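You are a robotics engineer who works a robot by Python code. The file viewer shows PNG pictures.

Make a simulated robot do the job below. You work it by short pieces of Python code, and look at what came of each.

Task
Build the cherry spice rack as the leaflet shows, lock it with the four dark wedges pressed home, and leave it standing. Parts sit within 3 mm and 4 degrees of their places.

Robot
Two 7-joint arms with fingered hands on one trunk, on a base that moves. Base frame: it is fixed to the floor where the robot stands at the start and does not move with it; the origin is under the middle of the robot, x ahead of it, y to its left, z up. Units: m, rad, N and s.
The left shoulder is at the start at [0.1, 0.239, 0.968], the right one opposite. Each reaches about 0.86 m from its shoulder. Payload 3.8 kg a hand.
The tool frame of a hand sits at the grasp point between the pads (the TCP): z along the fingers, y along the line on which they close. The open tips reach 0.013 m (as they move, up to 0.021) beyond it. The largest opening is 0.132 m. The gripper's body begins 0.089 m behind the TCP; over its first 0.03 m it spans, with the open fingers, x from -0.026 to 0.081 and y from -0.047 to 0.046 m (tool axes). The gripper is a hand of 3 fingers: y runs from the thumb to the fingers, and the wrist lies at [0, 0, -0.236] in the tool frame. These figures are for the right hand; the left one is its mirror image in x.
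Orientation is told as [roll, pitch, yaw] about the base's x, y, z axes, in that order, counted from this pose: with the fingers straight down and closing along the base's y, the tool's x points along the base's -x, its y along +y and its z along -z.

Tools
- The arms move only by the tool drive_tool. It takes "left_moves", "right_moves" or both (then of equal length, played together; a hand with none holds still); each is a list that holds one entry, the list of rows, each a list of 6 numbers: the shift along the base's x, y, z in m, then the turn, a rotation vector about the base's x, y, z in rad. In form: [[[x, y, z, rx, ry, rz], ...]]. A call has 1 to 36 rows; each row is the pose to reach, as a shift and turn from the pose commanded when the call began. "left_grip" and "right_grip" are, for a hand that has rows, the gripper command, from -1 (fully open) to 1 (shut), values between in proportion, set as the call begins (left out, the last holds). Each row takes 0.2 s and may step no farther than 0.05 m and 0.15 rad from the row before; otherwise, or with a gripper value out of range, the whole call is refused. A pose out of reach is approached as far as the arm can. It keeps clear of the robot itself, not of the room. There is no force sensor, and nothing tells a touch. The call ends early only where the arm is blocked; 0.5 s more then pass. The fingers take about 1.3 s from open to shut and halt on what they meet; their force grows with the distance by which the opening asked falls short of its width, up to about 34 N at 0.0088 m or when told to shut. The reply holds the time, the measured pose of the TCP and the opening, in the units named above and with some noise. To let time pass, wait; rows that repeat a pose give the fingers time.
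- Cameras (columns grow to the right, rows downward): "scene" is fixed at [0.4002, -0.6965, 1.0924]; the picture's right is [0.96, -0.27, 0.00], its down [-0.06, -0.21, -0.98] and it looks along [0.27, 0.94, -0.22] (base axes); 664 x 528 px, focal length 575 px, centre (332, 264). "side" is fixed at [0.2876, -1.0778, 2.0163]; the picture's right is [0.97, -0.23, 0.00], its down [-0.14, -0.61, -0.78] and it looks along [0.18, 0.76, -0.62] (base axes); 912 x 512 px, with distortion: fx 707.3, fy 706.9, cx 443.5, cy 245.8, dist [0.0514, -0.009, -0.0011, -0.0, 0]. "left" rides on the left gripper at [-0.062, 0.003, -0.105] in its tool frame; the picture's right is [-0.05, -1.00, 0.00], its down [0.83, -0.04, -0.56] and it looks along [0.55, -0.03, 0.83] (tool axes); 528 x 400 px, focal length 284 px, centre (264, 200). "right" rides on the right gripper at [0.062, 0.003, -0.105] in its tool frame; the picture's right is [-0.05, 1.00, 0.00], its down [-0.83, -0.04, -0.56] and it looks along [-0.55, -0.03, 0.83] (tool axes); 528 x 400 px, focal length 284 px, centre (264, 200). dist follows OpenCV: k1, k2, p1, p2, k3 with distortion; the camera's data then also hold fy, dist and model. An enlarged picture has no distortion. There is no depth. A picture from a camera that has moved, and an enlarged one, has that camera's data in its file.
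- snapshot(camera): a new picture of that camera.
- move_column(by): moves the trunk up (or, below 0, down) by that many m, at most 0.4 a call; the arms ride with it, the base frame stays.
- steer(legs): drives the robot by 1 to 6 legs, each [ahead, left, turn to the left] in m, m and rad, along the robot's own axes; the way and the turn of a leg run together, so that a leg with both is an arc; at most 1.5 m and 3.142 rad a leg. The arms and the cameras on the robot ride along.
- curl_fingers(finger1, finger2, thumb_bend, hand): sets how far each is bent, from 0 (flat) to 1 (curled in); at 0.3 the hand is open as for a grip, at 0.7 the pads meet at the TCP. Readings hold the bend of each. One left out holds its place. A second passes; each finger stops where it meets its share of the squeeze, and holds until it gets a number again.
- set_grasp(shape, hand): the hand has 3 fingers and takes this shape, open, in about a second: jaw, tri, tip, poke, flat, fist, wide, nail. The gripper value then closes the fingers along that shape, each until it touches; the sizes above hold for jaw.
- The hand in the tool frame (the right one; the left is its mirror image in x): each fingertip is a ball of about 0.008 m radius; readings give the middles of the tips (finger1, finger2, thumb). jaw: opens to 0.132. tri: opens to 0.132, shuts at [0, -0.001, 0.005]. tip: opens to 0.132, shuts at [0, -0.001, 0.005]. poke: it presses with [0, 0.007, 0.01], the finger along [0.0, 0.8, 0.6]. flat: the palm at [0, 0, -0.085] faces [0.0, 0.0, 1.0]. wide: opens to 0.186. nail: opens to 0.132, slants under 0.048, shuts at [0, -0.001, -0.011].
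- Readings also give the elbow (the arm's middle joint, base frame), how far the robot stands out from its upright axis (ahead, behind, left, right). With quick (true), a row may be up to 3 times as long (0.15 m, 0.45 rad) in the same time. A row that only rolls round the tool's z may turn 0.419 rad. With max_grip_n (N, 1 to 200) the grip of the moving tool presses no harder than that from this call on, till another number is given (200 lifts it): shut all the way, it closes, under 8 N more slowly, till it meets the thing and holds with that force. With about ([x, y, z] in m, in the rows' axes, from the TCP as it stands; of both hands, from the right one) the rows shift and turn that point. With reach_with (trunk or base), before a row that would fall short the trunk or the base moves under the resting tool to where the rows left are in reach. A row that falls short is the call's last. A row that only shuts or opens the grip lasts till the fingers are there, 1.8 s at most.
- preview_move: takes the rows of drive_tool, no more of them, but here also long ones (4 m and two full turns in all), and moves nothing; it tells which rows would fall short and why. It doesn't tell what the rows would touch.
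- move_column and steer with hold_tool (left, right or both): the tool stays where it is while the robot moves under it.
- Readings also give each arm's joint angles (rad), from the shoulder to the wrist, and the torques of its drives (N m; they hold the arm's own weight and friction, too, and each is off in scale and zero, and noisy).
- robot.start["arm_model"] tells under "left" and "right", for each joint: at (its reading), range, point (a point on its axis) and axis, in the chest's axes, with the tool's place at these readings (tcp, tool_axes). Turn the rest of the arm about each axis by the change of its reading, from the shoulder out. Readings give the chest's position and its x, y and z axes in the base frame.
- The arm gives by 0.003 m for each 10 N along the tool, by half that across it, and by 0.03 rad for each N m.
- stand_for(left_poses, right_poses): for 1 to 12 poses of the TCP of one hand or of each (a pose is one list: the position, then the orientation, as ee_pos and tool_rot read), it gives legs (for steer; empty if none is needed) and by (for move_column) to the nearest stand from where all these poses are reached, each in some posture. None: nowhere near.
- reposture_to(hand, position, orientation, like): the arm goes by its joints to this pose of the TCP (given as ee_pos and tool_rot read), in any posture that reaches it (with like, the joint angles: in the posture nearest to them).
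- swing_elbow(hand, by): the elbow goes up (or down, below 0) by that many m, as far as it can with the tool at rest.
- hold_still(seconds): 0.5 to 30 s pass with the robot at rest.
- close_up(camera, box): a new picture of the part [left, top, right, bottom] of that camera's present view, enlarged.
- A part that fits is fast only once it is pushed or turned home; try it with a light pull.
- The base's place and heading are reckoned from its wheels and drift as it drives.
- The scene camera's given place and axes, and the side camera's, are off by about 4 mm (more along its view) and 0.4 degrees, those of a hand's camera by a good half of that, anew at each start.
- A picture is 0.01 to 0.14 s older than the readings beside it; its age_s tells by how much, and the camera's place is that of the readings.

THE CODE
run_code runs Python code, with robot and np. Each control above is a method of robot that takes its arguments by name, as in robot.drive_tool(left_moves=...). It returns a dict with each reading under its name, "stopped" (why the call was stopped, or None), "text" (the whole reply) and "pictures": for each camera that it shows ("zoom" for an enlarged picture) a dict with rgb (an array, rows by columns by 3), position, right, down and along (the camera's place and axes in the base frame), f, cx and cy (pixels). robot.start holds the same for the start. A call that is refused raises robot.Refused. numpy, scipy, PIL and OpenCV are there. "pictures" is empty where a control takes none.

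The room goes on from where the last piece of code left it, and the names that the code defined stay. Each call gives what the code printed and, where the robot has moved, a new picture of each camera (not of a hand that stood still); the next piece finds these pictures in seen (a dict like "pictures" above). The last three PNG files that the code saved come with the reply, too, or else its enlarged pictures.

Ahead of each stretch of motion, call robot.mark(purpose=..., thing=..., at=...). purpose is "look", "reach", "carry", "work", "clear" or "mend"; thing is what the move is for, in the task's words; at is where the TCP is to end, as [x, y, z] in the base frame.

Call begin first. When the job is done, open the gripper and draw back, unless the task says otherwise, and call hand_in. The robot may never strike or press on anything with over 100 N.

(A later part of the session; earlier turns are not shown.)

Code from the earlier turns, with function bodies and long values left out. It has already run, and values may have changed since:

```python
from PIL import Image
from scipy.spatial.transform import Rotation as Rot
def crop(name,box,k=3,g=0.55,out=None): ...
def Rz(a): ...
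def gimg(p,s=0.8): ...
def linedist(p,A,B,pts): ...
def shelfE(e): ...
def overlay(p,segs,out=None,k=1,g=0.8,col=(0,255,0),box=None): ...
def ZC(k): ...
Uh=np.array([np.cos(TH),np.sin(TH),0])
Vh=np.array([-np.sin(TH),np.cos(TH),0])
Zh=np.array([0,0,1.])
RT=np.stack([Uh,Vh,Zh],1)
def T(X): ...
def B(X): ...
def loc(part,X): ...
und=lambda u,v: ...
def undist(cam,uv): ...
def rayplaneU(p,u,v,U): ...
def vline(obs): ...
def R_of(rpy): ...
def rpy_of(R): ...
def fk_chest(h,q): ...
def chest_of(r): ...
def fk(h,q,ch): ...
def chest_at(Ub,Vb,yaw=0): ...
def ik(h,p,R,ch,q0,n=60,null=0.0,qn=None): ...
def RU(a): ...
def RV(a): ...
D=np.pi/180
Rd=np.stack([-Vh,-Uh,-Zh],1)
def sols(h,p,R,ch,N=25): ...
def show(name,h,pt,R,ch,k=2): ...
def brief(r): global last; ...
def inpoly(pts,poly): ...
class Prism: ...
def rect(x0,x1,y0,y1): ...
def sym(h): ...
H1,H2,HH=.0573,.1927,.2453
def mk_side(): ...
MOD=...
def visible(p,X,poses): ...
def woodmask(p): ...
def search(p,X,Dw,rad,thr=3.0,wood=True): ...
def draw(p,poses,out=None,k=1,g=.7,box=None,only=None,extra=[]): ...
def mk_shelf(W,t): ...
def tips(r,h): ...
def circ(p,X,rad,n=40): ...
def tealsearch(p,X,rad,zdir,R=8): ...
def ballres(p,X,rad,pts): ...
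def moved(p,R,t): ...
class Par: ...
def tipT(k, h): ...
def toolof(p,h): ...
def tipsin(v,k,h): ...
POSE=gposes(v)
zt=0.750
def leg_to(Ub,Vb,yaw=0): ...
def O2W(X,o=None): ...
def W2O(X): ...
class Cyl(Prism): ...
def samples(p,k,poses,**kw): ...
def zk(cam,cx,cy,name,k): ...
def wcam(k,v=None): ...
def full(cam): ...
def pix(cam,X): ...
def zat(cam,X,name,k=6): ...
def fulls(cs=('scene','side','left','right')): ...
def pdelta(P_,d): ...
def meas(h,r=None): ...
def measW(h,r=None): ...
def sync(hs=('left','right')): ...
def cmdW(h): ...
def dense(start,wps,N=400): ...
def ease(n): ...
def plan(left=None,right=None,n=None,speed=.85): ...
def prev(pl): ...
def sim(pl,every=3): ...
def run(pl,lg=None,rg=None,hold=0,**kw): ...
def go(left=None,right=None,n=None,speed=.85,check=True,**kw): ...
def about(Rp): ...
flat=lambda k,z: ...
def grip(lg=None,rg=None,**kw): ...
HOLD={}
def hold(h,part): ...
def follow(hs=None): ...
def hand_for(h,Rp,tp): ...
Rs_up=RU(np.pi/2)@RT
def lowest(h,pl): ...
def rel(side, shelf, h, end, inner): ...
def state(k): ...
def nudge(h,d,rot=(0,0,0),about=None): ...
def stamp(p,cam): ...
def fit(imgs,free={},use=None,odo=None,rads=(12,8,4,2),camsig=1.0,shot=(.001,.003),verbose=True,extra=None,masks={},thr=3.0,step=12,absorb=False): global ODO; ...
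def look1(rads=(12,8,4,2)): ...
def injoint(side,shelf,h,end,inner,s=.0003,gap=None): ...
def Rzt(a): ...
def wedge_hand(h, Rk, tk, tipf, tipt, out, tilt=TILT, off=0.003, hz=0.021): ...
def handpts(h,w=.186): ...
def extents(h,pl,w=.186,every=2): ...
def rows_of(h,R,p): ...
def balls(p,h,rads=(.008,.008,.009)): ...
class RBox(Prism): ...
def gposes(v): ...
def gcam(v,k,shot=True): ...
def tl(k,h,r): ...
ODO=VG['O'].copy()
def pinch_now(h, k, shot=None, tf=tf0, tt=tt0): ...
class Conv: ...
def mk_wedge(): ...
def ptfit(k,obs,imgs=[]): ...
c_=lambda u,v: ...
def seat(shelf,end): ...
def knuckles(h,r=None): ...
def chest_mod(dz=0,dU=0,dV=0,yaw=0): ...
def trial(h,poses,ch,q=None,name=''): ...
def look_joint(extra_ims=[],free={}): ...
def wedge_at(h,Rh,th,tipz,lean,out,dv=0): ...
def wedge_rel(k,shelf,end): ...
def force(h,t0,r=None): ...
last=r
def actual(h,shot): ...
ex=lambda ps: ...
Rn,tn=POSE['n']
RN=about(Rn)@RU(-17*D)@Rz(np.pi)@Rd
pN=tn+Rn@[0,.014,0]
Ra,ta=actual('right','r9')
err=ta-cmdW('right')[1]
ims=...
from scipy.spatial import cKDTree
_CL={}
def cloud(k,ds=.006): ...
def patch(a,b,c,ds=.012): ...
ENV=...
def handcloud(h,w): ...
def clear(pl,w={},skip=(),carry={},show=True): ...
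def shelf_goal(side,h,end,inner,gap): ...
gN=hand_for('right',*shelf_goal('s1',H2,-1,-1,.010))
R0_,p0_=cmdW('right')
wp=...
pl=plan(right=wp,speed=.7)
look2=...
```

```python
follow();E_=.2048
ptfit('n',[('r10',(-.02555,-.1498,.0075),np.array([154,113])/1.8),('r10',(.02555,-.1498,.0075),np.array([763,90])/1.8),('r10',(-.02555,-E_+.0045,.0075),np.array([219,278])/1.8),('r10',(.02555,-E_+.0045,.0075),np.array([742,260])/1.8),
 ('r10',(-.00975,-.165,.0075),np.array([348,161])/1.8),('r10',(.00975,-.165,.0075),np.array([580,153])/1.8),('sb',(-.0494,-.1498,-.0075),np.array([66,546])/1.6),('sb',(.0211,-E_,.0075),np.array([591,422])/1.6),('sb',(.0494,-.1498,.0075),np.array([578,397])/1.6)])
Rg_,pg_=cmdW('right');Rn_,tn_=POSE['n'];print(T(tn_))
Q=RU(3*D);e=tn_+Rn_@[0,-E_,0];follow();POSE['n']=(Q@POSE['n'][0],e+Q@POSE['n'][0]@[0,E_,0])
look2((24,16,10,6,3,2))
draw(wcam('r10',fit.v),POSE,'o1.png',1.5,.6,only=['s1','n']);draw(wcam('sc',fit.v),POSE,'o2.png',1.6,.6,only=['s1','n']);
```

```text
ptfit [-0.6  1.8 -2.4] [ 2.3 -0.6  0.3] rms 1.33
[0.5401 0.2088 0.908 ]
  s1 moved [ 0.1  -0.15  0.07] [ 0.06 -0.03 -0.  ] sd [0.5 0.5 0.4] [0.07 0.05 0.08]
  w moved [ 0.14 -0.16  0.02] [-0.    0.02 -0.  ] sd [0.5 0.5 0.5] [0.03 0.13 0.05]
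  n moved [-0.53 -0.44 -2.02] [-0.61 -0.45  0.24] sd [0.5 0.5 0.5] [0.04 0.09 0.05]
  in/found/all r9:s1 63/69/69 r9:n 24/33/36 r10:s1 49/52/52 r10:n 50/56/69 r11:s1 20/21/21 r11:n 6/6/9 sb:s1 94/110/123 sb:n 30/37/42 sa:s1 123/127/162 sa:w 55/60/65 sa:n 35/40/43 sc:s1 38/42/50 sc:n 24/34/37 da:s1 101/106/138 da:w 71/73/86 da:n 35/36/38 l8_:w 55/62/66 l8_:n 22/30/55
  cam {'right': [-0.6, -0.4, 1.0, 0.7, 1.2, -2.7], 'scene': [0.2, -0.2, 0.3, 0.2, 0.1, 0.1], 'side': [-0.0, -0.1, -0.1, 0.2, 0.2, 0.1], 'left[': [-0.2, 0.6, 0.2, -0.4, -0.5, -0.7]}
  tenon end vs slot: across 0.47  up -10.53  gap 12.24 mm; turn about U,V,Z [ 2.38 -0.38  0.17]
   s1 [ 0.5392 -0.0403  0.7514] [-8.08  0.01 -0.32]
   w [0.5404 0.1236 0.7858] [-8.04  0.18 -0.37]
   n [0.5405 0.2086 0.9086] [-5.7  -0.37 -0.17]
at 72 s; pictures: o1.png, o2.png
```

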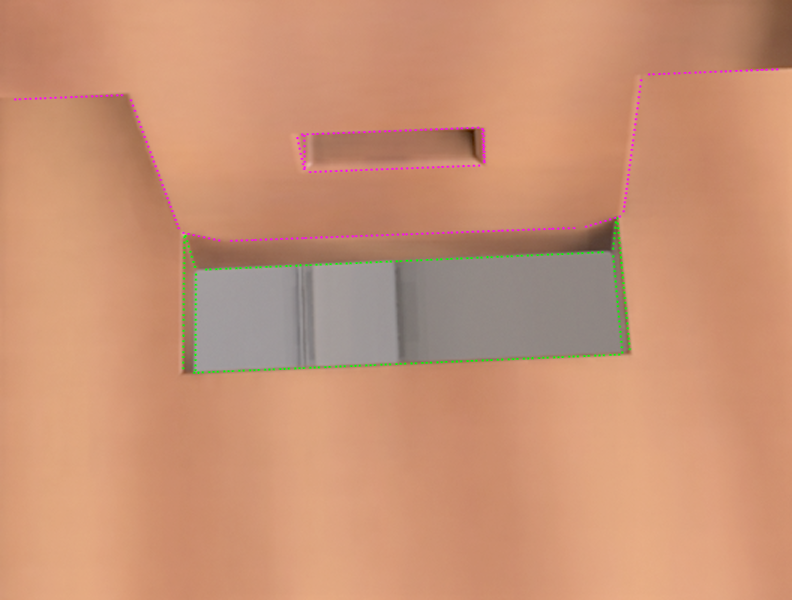

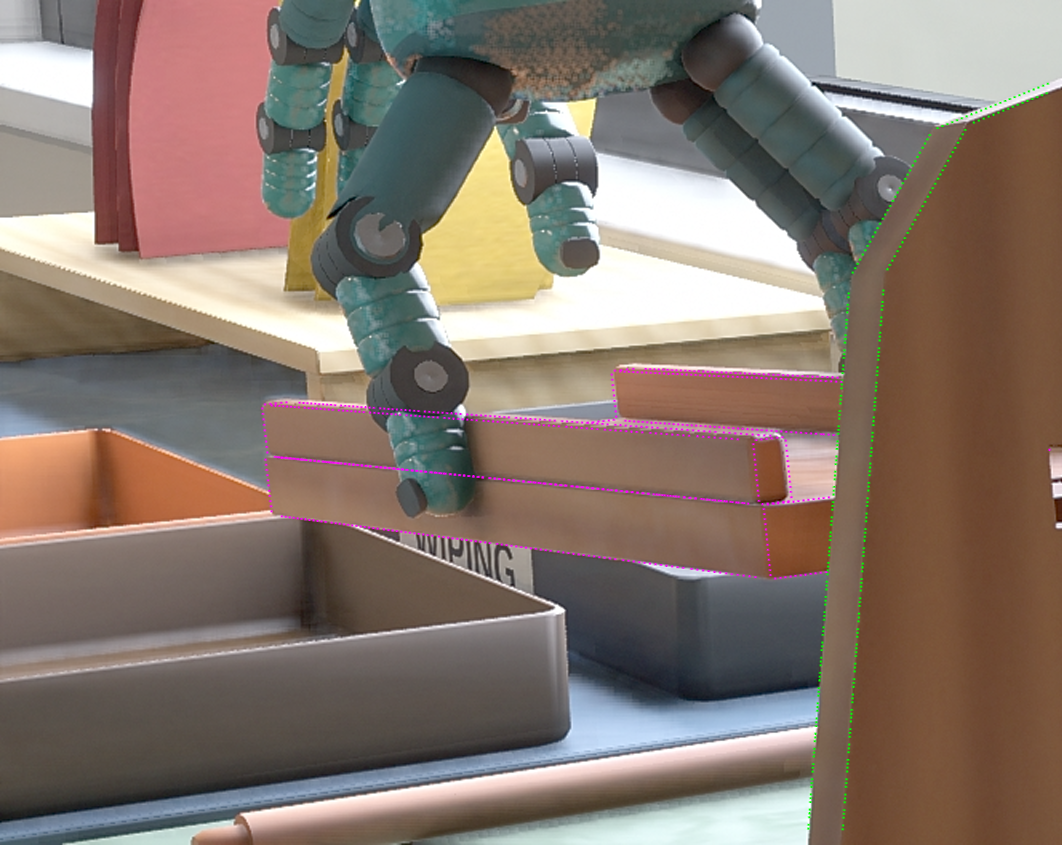

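```python
hold('right','n')
gN=hand_for('right',*shelf_goal('s1',H2,-1,-1,.0025))
r=go(right=[gN],n=4);follow();fulls();print(r['right_fingertips']);look2((12,8,4,2))
Image.fromarray(np.vstack([draw(wcam('r10',fit.v),POSE,None,2.5,.6,only=['s1','n'],box=[70,120,470,270]),crop('r10',[70,120,470,270],2.5,.6)])).save('o1.png')
Image.fromarray(np.vstack([draw(wcam('sb',fit.v),POSE,None,4,.6,only=['s1','n'],box=[220,205,470,320]),crop('sb',[220,205,470,320],4,.6)])).save('o2.png')
```

```text
4 rows: every row is in reach
t 72.9 stopped None
  l T [0.5984 0.524  0.9298] w 0.172 q [ 1.05  1.41 -0.78  1.7  -1.59  1.59 -1.05] elb [0.328 0.649 1.161]
  r T [0.5425 0.2178 0.9227] w 0.0888 q [ 2.06 -0.03 -1.73  1.01  1.9  -1.7   1.39] elb [0.46  0.053 1.22 ]
   right lag mm [1.4 2.3 0.9] deg [-0.03 -0.23 -0.37]
[[0.0123, 0.0538, 0.0043], [-0.0122, 0.0537, 0.0058], [0.0, -0.0566, 0.0043]]
  s1 moved [-0.22 -0.34 -0.49] [-0.07  0.03  0.04] sd [0.5 0.5 0.4] [0.07 0.05 0.09]
  w moved [-0.23 -0.28 -0.43] [-0.01 -0.02  0.01] sd [0.5 0.5 0.5] [0.03 0.13 0.05]
  n moved [ 0.12 -0.41  0.68] [ 0.17 -0.85  0.01] sd [0.5 0.5 0.5] [0.05 0.17 0.05]
  in/found/all r9:s1 56/68/70 r9:n 12/17/36 r10:s1 13/15/15 r10:n 16/28/68 r11:s1 16/17/17 r11:n 2/6/9 sb:s1 103/116/123 sb:n 6/20/24 sa:s1 122/130/162 sa:w 55/62/67 sa:n 24/32/35 sc:s1 45/48/56 sc:n 20/30/35 da:s1 100/106/138 da:w 70/73/87 da:n 31/38/40 l8_:w 57/60/65 l8_:n 14/21/54
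  cam {'right': [0.2, -0.1, 0.1, 0.8, 1.4, -3.0], 'scene': [0.1, 0.1, 0.3, -0.1, 0.1, 0.0], 'side': [-0.0, -0.0, -0.1, -0.1, 0.2, 0.1], 'left[': [0.1, 1.0, 0.0, -0.1, -1.6, -1.5]}
  tenon end vs slot: across -0.10  up 0.52  gap 2.04 mm; turn about U,V,Z [ 0.25 -0.88 -0.02]
   s1 [ 0.5389 -0.0406  0.7509] [-8.15  0.04 -0.28]
   w [0.5401 0.1233 0.7854] [-8.05  0.15 -0.36]
   n [0.5406 0.199  0.9126] [-7.9  -0.84 -0.36]
at 73 s; pictures: scene, right, side, o1.png, o2.png
```

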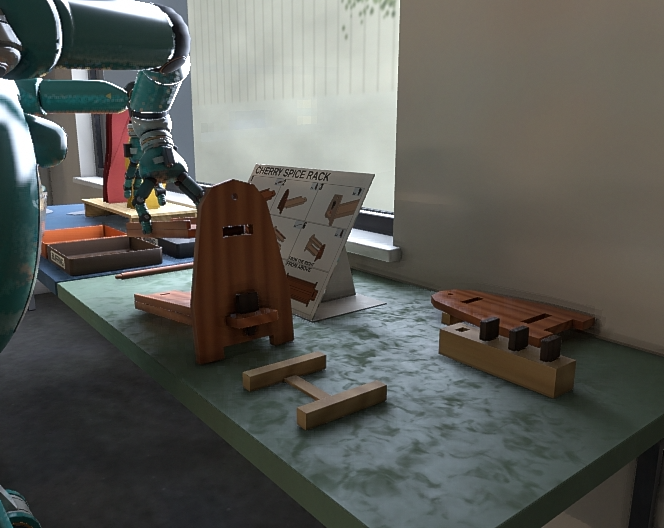

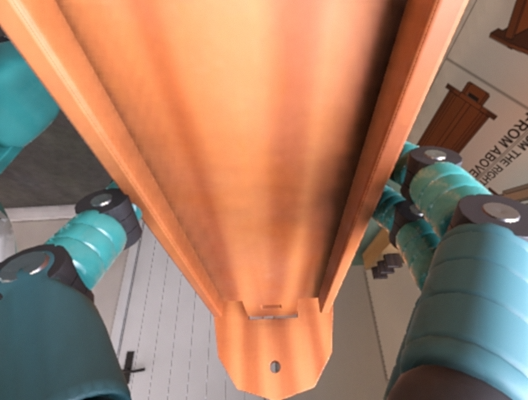

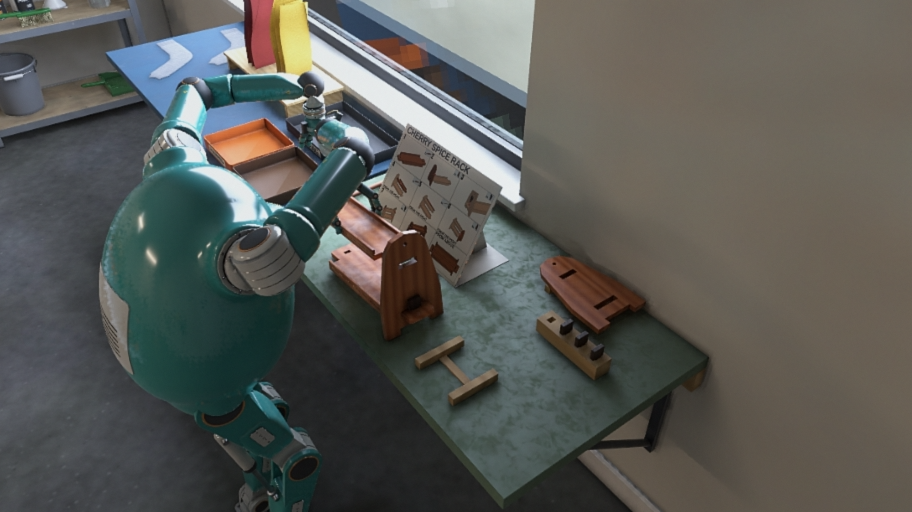

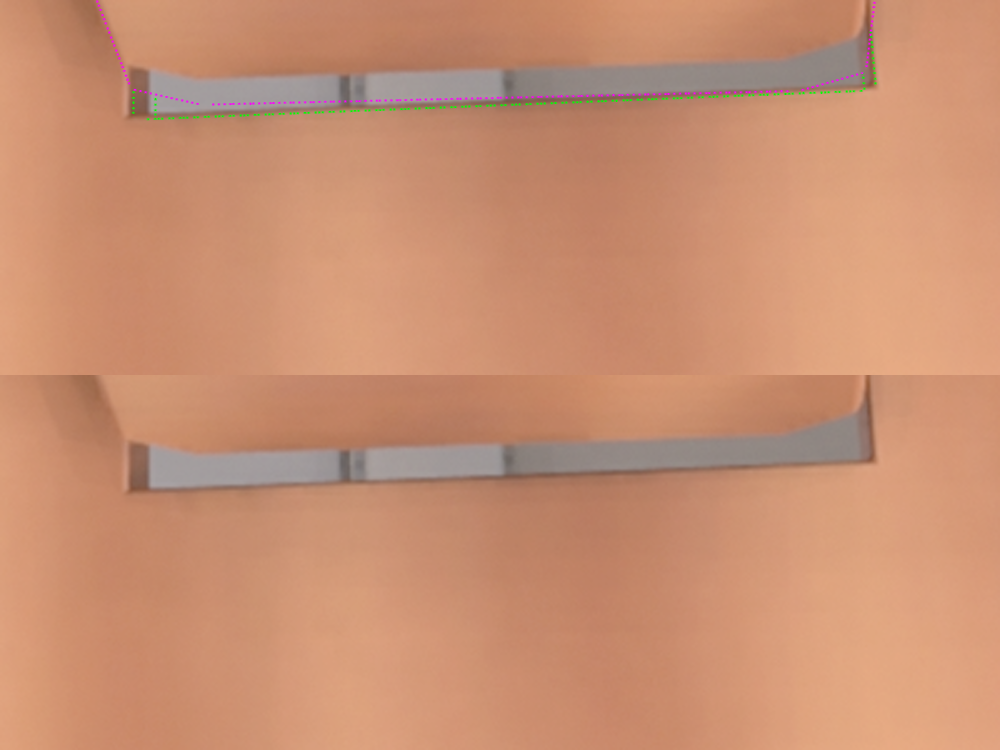

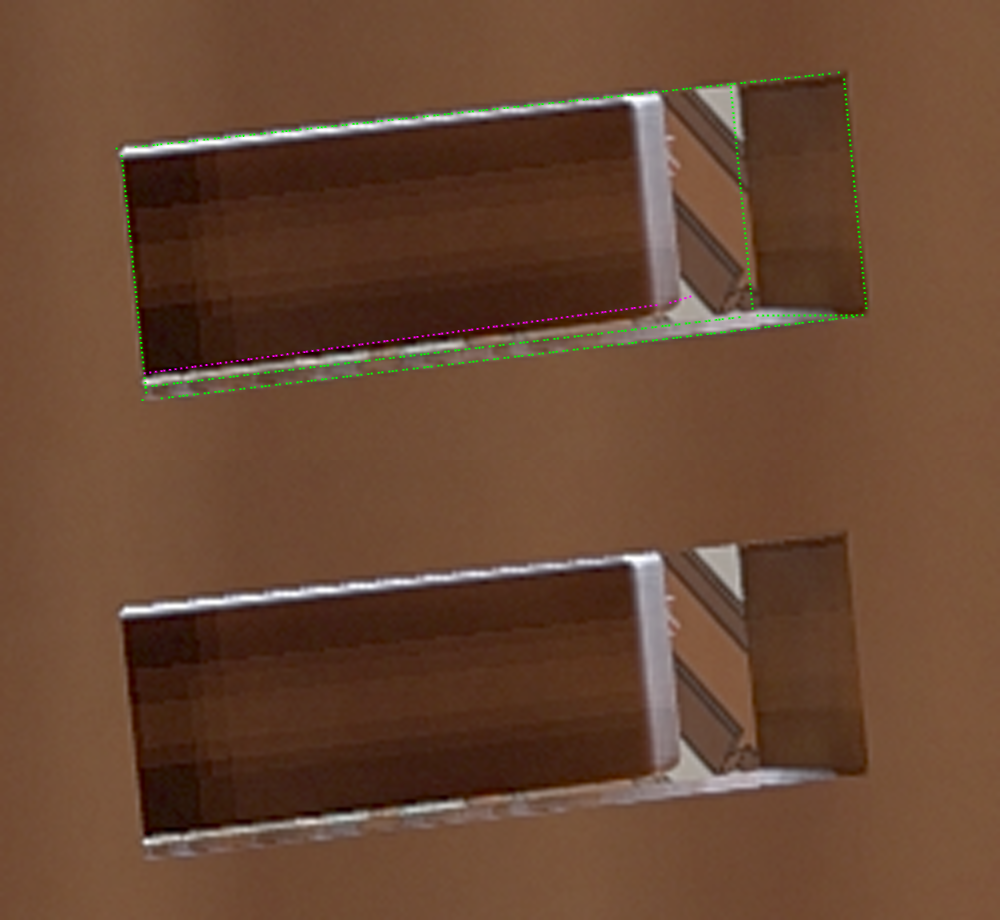

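```python
Rn0,tn0=POSE['n'];follow();Rf,tf_=POSE['n']
Q=RU(.45*D);gp=cmdW('right')[1];POSE['n']=(Q@Rf,gp+Q@(tf_-gp))
ims=['r9','r10','r11','sb','sa','sc','da','l8_']
fit(ims,{'s1':(.002,.02),'w':(.002,.02),'n':(.003,.03)},use=['s1','w','n'],rads=(7,5,3,2),extra=injoint('s1','w',H1,-1,-1,gap=.0005))
rel('s1','n',H2,-1,-1);state('n')
Ra,ta=actual('right','r9');print('in-hand pitch',Rot.from_matrix(Ra.T@POSE['n'][0]@HOLD['right'][1].T).as_rotvec()/D)
Image.fromarray(np.vstack([draw(wcam('r10',fit.v),POSE,None,2.5,.6,only=['s1','n'],box=[40,40,470,200]),draw(wcam('sb',fit.v),POSE,None,4.3,.6,only=['s1','n'],box=[220,205,470,320])[:,:1075]])).save('o1.png')
```

```text
s1 moved [-0.06  0.11  0.19] [ 0.03 -0.    0.  ] sd [0.5 0.5 0.4] [0.07 0.05 0.08]
  w moved [0.02 0.25 0.06] [ 0.    0.   -0.01] sd [0.5 0.5 0.5] [0.03 0.13 0.05]
  n moved [0.16 1.09 0.36] [-0.04 -0.15 -0.21] sd [0.5 0.5 0.5] [0.04 0.11 0.05]
  in/found/all r9:s1 62/69/71 r9:n 25/32/36 r10:s1 11/18/18 r10:n 57/59/68 r11:s1 15/17/17 r11:n 7/7/9 sb:s1 101/117/123 sb:n 17/24/27 sa:s1 122/130/162 sa:w 55/62/67 sa:n 31/32/35 sc:s1 45/48/56 sc:n 22/32/34 da:s1 100/106/138 da:w 71/73/87 da:n 40/40/42 l8_:w 49/60/65 l8_:n 11/21/54
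  cam {'right': [0.2, 0.6, 0.8, 0.4, 1.4, -3.3], 'scene': [0.1, 0.0, 0.2, 0.0, 0.0, 0.1], 'side': [-0.1, -0.0, -0.1, -0.0, 0.2, 0.1], 'left[': [-0.5, 0.5, 0.6, -0.1, -0.4, 0.5]}
  tenon end vs slot: across -0.45  up -0.71  gap 3.67 mm; turn about U,V,Z [ 0.45 -0.17 -0.25]
   n [0.5406 0.2006 0.9122] [-7.67 -0.12 -0.54]
in-hand pitch [-0.0189  0.5419  0.0242]
at 73 s; pictures: o1.png
```

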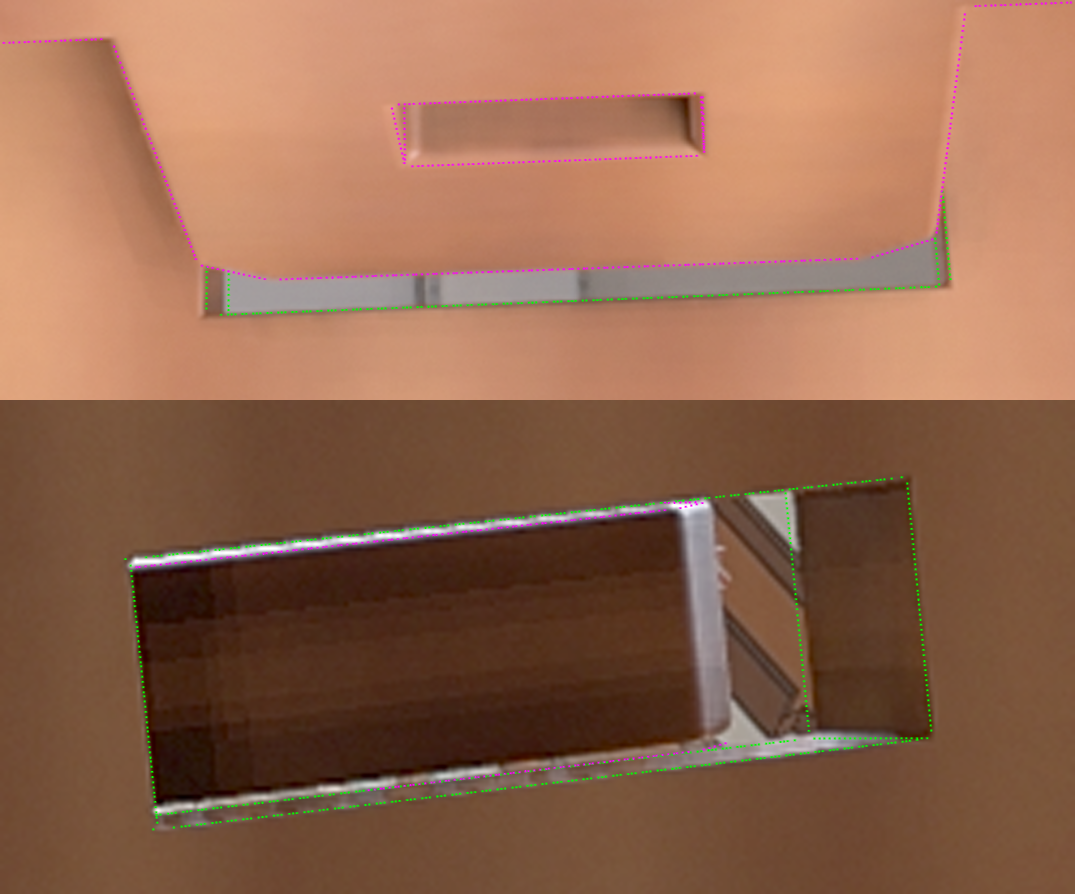

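```python
hold('right','n')
Rs_=POSE['s1'][0];ax=T(Rs_[:,2]);up=T(Rs_[:,1]);ac=T(Rs_[:,0])
def rowsto(h,poses):
    return {h:(Rot.from_matrix([Rz(-ODO[2])@a[0] for a in poses]),np.array([W2O(a[1]) for a in poses]))}
robot.mark(purpose='work',thing='upper shelf into the first side',at=list(W2O(cmdW('right')[1]+Rs_[:,2]*.059)))
r=run(rowsto('right',[nudge('right',ax*2.6+up*1.2+ac*.45),nudge('right',ax*7+up*1.4+ac*.45)]));follow();fulls();look2((8,5,3,2))
Image.fromarray(np.vstack([draw(wcam('r10',fit.v),POSE,None,2.5,.6,only=['s1','n'],box=[40,40,470,200]),draw(wcam('sb',fit.v),POSE,None,4.3,.6,only=['s1','n'],box=[220,205,470,320])[:,:1075]])).save('o1.png')
```

```text
t 73.7 stopped None
  l T [0.5984 0.5239 0.9298] w 0.172 q [ 1.05  1.41 -0.78  1.7  -1.59  1.59 -1.05] elb [0.328 0.649 1.161]
  r T [0.5442 0.211  0.9248] w 0.0888 q [ 2.06 -0.   -1.72  1.05  1.9  -1.69  1.4 ] elb [0.462 0.045 1.226]
   right lag mm [2.7 2.3 0.6] deg [-0.03 -0.23 -0.25]
  s1 moved [ 0.11  0.09 -0.09] [ 0.02 -0.   -0.02] sd [0.5 0.5 0.4] [0.07 0.05 0.08]
  w moved [ 0.15  0.14 -0.19] [-0.    0.04 -0.01] sd [0.5 0.5 0.5] [0.03 0.13 0.05]
  n moved [-0.06  0.32  0.04] [ 0.18 -0.12 -0.11] sd [0.5 0.5 0.5] [0.04 0.11 0.05]
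  in/found/all r9:s1 58/74/76 r9:n 19/24/27 r10:s1 16/16/16 r10:n 47/50/54 r11:s1 19/19/19 r11:n 6/6/6 sb:s1 102/119/123 sb:n 22/27/29 sa:s1 121/130/162 sa:w 52/61/67 sa:n 29/33/36 sc:s1 48/51/59 sc:n 27/34/36 da:s1 96/101/130 da:w 70/73/87 da:n 27/32/41 l8_:w 46/60/65 l8_:n 7/18/48
  cam {'right': [-0.5, 1.4, -0.1, 0.5, -0.8, 0.2], 'scene': [0.2, 0.1, 0.2, -0.1, 0.0, 0.1], 'side': [-0.1, 0.0, -0.1, 0.0, 0.2, 0.0], 'left[': [-0.5, -0.2, 0.9, -0.3, 0.1, 1.3]}
  tenon end vs slot: across -0.62  up 0.21  gap -3.04 mm; turn about U,V,Z [ 0.61 -0.29 -0.34]
   s1 [ 0.539  -0.0404  0.751 ] [-8.1   0.03 -0.29]
   w [0.5403 0.1237 0.7853] [-8.05  0.2  -0.38]
   n [0.541  0.1942 0.9146] [-7.49 -0.23 -0.65]
at 74 s; pictures: scene, right, side, o1.png
```

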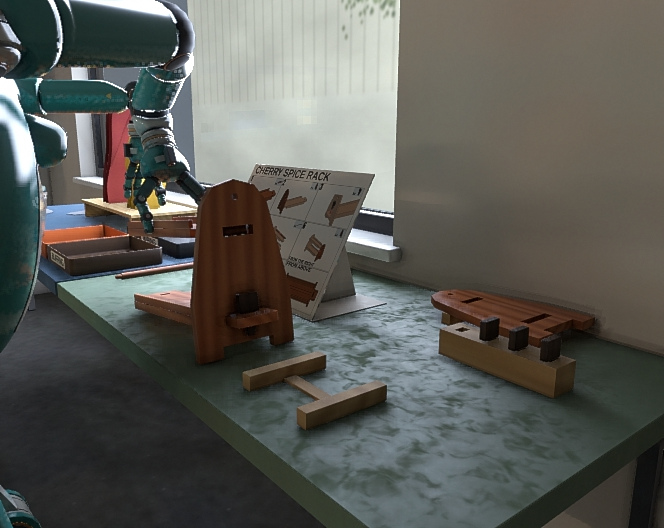

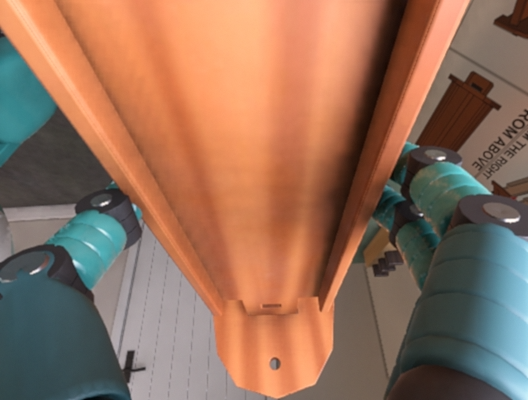

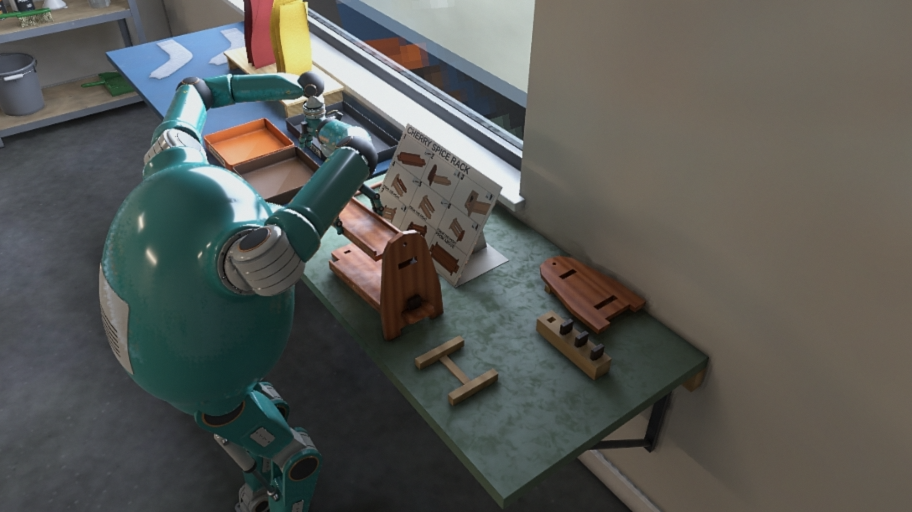

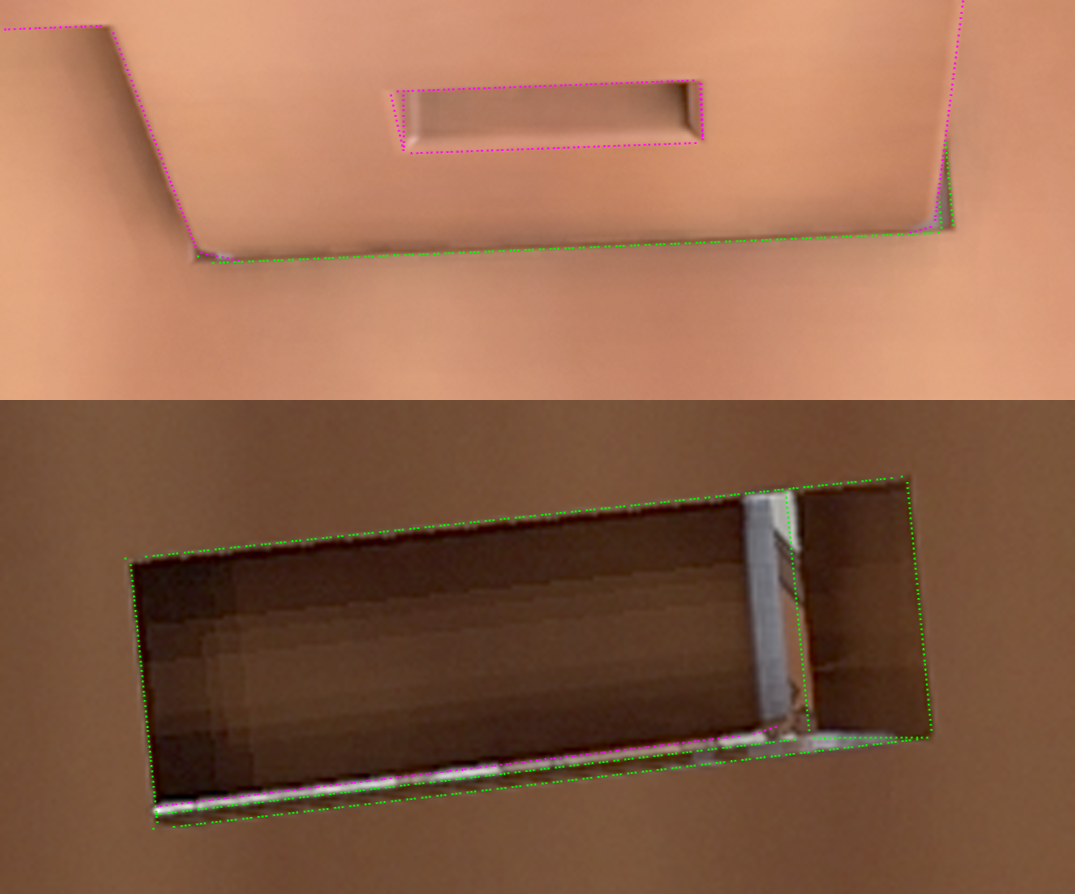

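```python
hold('right','n');tq0=np.array(last['right_joint torques'])
r=go(right=[hand_for('right',*shelf_goal('s1',H2,-1,-1,g)) for g in(-.014,-.0562)],n=10);force('right',tq0);follow();fulls()
look2((12,8,4,2),injoint('s1','n',H2,-1,-1))
draw(wcam('sb',fit.v),POSE,'o1.png',1.6,.6,only=['s1','n']);
```

```text
10 rows: every row is in reach
t 76.1 stopped None
  l T [0.5984 0.5242 0.9296] w 0.172 q [ 1.06  1.42 -0.78  1.7  -1.59  1.59 -1.05] elb [0.328 0.647 1.16 ]
  r T [0.5417 0.1586 0.9302] w 0.0888 q [ 2.08  0.18 -1.75  1.31  1.91 -1.64  1.46] elb [ 0.481 -0.005  1.248]
   right lag mm [0.9 2.7 1. ] deg [ 0.12  0.1  -0.11]
  force by right hand ~ [-0.6 -0.4  0.7]
  s1 moved [ 0.06  0.42 -0.07] [ 0.61  0.   -0.03] sd [0.5 0.5 0.5] [0.07 0.05 0.08]
  w moved [-0.06 -0.29  0.2 ] [ 0.01 -0.04  0.04] sd [0.5 0.5 0.5] [0.03 0.13 0.05]
  n moved [-0.33  0.27  0.28] [0.14 0.51 0.11] sd [0.5 0.5 0.5] [0.04 0.1  0.06]
  in/found/all r9:s1 78/94/95 r9:n 3/6/8 r10:s1 16/25/27 r10:n 3/6/13 r11:s1 22/25/25 sb:s1 67/81/92 sb:n 50/66/72 sa:s1 111/115/147 sa:w 51/62/67 sa:n 36/45/48 sc:s1 54/63/73 sc:n 26/30/35 da:s1 84/89/115 da:w 66/68/84 da:n 45/45/64 l8_:w 58/60/71
  cam {'right': [0.0, 0.1, 0.9, 0.1, 1.7, 1.7], 'scene': [0.1, 0.0, 0.2, 0.1, -0.0, 0.2], 'side': [-0.1, -0.2, -0.1, 0.1, 0.1, -0.0], 'left[': [-0.1, 0.4, 0.4, -0.8, -1.7, -0.3]}
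  tenon end vs slot: across 0.25  up 0.33  gap -54.35 mm; turn about U,V,Z [-0.47  0.5   0.14]
   s1 [ 0.5391 -0.04    0.7509] [-7.49  0.04 -0.32]
   w [0.5403 0.1234 0.7855] [-8.04  0.15 -0.34]
   n [0.5396 0.1415 0.92  ] [-7.96  0.53 -0.15]
at 76 s; pictures: scene, right, side, o1.png
```

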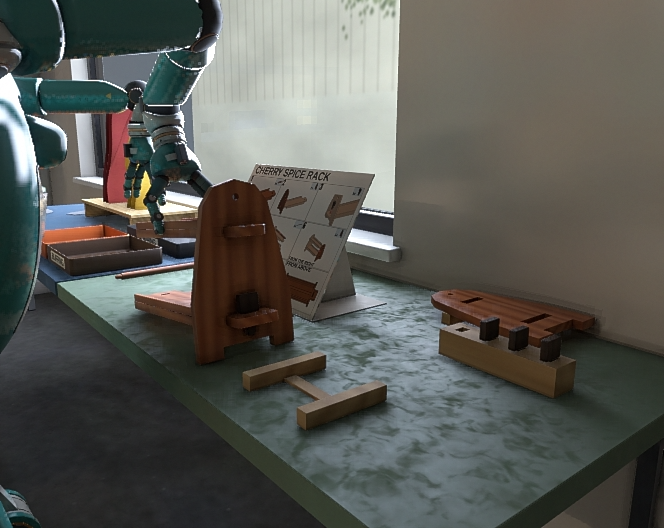

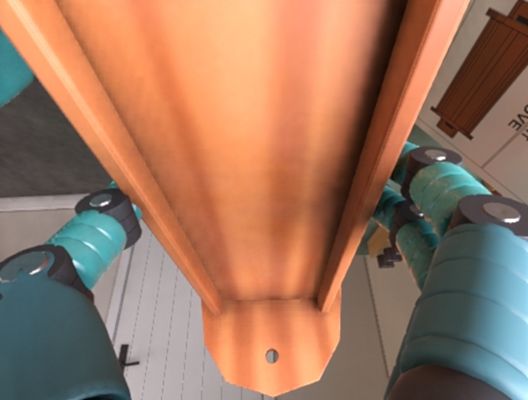

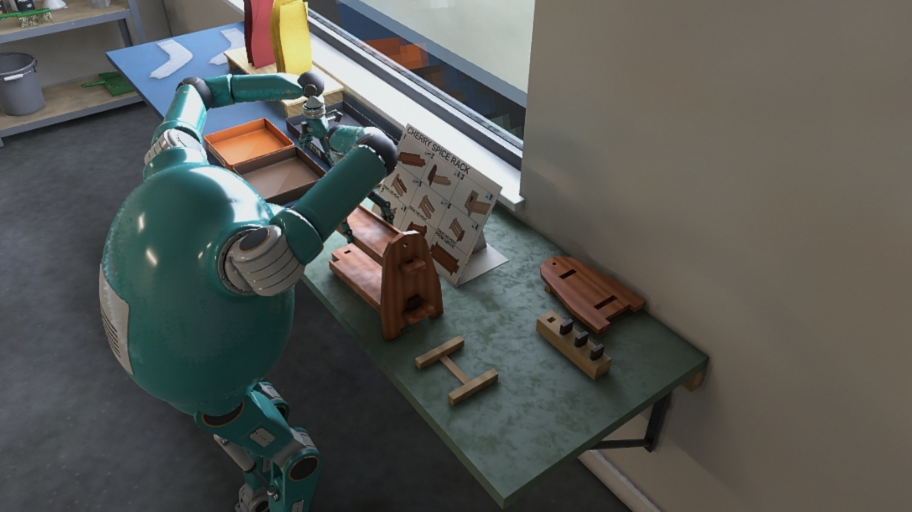

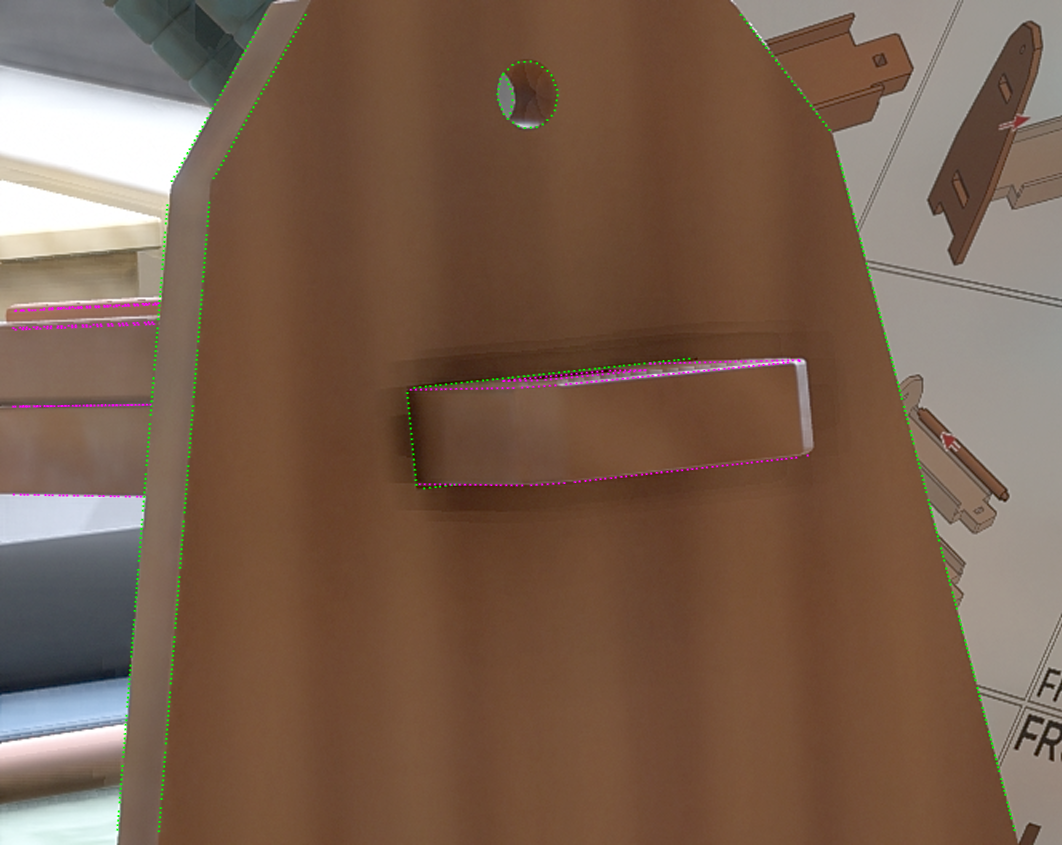

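```python
hold('right','n');Rs_=POSE['s1'][0];ax=T(Rs_[:,2])
r=run(rowsto('right',[nudge('right',ax*1.0),nudge('right',ax*2.0),nudge('right',ax*2.0),nudge('right',ax*-1.5),nudge('right',ax*-4.5)]));follow();fulls()
Q=RU(-.7*D);c=POSE['s1'][1]+POSE['s1'][0]@[0,H1,0];POSE['s1']=(Q@POSE['s1'][0],c+Q@(POSE['s1'][1]-c))
look2((16,10,6,3,2),injoint('s1','n',H2,-1,-1))
draw(wcam('sb',fit.v),POSE,'o1.png',1.6,.6,only=['s1','n']);crop('r9',[0,0,528,400],1.6,.7,'o2.png');
```

```text
t 77.6 stopped None
  l T [0.5984 0.5239 0.9298] w 0.172 q [ 1.06  1.42 -0.78  1.7  -1.59  1.59 -1.05] elb [0.328 0.647 1.16 ]
  r T [0.5415 0.1615 0.9289] w 0.0888 q [ 2.07  0.16 -1.74  1.29  1.9  -1.65  1.45] elb [0.48  0.002 1.248]
   right lag mm [0.7 1.2 0.3] deg [ 0.12  0.05 -0.2 ]
  s1 moved [ 0.06 -0.53  0.11] [ 0.06 -0.01  0.11] sd [0.5 0.5 0.5] [0.07 0.05 0.08]
  w moved [-0.26 -0.67  0.08] [ 0.   -0.02  0.11] sd [0.5 0.5 0.5] [0.03 0.13 0.05]
  n moved [ 0.3  -0.82  0.11] [-0.01  0.04 -0.  ] sd [0.5 0.5 0.5] [0.04 0.09 0.06]
  in/found/all r9:s1 67/93/93 r9:n 2/5/8 r10:s1 12/26/29 r10:n 6/10/15 r11:s1 24/25/25 sb:s1 72/83/92 sb:n 52/69/73 sa:s1 112/116/147 sa:w 55/64/67 sa:n 36/44/48 sc:s1 53/61/71 sc:n 28/30/35 da:s1 88/91/115 da:w 69/71/84 da:n 40/41/61 l8_:w 57/60/71
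  cam {'right': [-0.2, -0.1, 1.0, 1.0, 0.3, 0.4], 'scene': [0.1, -0.0, 0.2, 0.2, -0.0, 0.2], 'side': [-0.1, -0.2, -0.1, 0.2, 0.1, -0.0], 'left[': [-0.2, 0.3, 0.4, -0.6, -1.9, -0.4]}
  tenon end vs slot: across 0.51  up -0.15  gap -51.59 mm; turn about U,V,Z [0.16 0.56 0.03]
   s1 [ 0.5391 -0.0412  0.7511] [-8.13  0.02 -0.22]
   w [0.54   0.1228 0.7855] [-8.04  0.12 -0.24]
   n [0.54   0.1452 0.9196] [-7.97  0.57 -0.15]
at 78 s; pictures: scene, right, side, o1.png, o2.png
```

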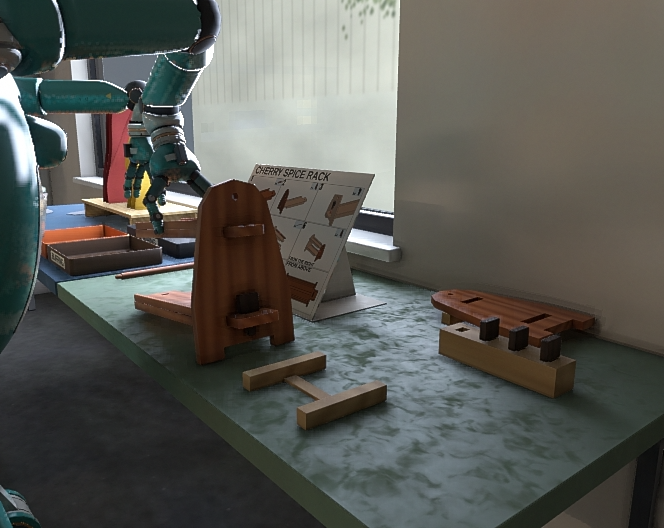

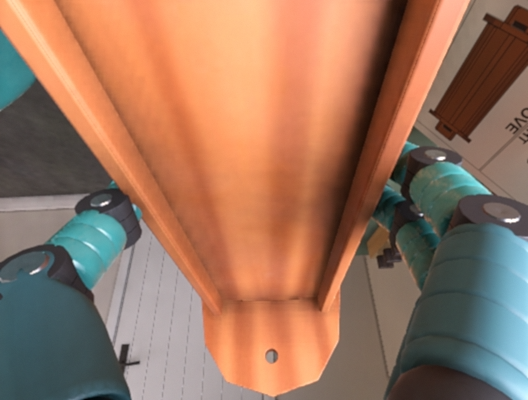

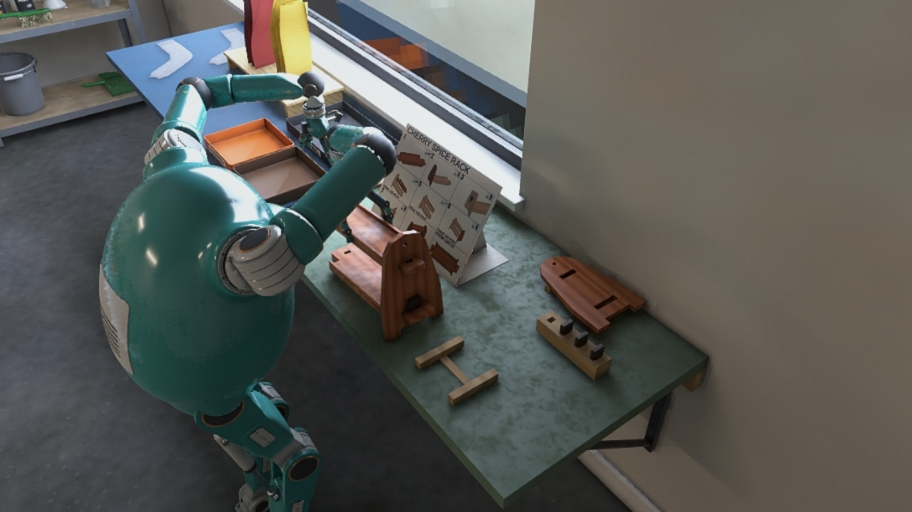

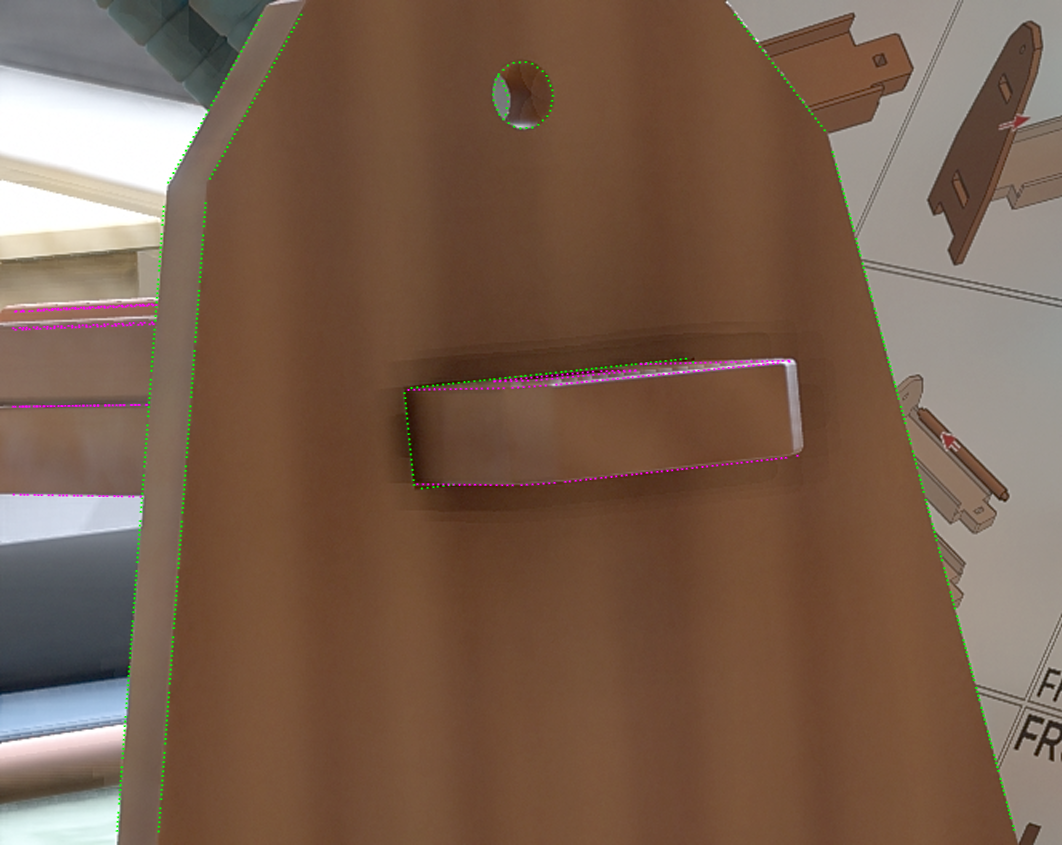

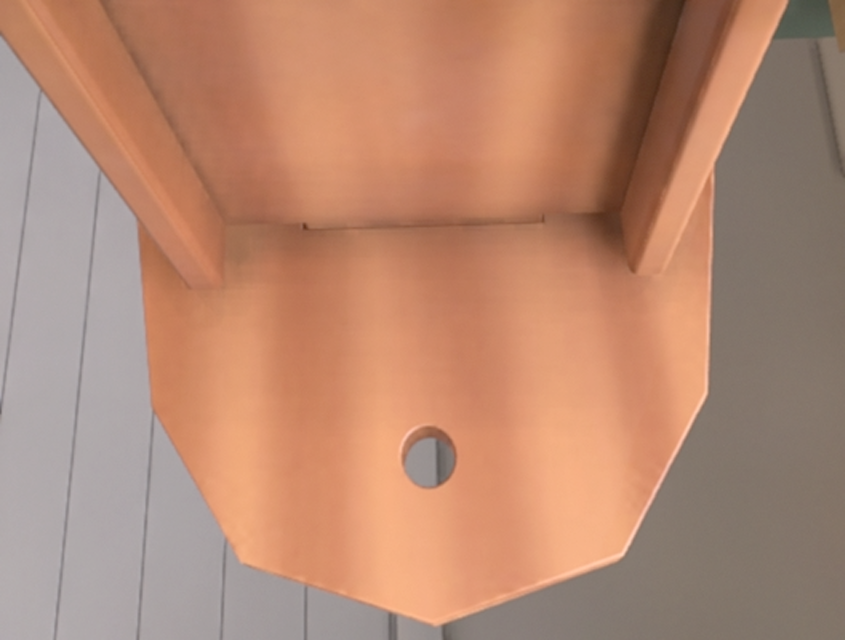

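```python
hold('right','n')
Rg,tg=shelf_goal('s1',H2,-1,-1,-.0557);c=POSE['s1'][1]+POSE['s1'][0]@[0,H2-.008,-.0075]
def tiltabout(P_,a,c,axis=None):
    Q=Rot.from_rotvec((Uh if axis is None else axis)*a*D).as_matrix();return Q@P_[0],c+Q@(P_[1]-c)
tq0=np.array(last['right_joint torques'])
r=go(right=[hand_for('right',Rg,tg),hand_for('right',*tiltabout((Rg,tg),-2,c)),hand_for('right',*tiltabout((Rg,tg),-4.2,c))],n=7);force('right',tq0);follow();fulls()
look2((16,10,6,3,2),injoint('s1','n',H2,-1,-1,s=.001))
draw(wcam('sa',fit.v),POSE,'o1.png',1.6,.6,only=['s1','n','w']);
```

```text
7 rows: every row is in reach
t 79.4 stopped None
  l T [0.5984 0.5243 0.9296] w 0.172 q [ 1.05  1.42 -0.78  1.7  -1.59  1.59 -1.05] elb [0.328 0.647 1.16 ]
  r T [0.5413 0.1592 0.9191] w 0.0886 q [ 2.06  0.1  -1.78  1.24  1.89 -1.69  1.45] elb [0.473 0.016 1.234]
   right lag mm [0.8 3.7 2.2] deg [0.06 0.12 0.09]
  force by right hand ~ [ 0.  -4.2 -2. ]
  s1 moved [-0.2  -1.13  0.09] [-0.53  0.02  0.08] sd [0.5 0.5 0.5] [0.07 0.05 0.08]
  w moved [-0.24 -0.46  0.09] [-0.01  0.01 -0.01] sd [0.5 0.5 0.5] [0.03 0.13 0.05]
  n moved [ 1.67  0.44 -1.37] [-0.04 -0.12 -0.63] sd [0.5 0.5 0.5] [0.03 0.1  0.09]
  in/found/all r9:s1 66/74/77 r9:n 3/3/8 r10:s1 17/29/31 r10:n 7/7/15 r11:s1 20/23/23 sb:s1 68/77/94 sb:n 41/56/74 sa:s1 109/114/146 sa:w 54/63/67 sa:n 32/36/67 sc:s1 54/62/75 sc:n 23/31/71 da:s1 88/89/115 da:w 67/68/82 da:n 43/43/61 l8_:w 58/60/71
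  cam {'right': [-0.2, -0.3, 0.5, 1.2, 0.1, 1.4], 'scene': [0.1, -0.1, 0.3, 0.1, -0.0, 0.3], 'side': [-0.1, -0.1, -0.1, 0.1, 0.1, -0.1], 'left[': [-0.0, 0.4, 0.4, -0.9, -1.5, -0.2]}
  tenon end vs slot: across -0.50  up 2.55  gap -54.97 mm; turn about U,V,Z [-3.71 -0.12 -0.71]
   s1 [ 0.5389 -0.0424  0.7512] [-8.66  0.03 -0.14]
   w [0.5398 0.1223 0.7856] [-8.04  0.13 -0.25]
   n [0.5415 0.1401 0.9075] [-12.37  -0.04  -0.85]
at 79 s; pictures: scene, right, side, o1.png
```

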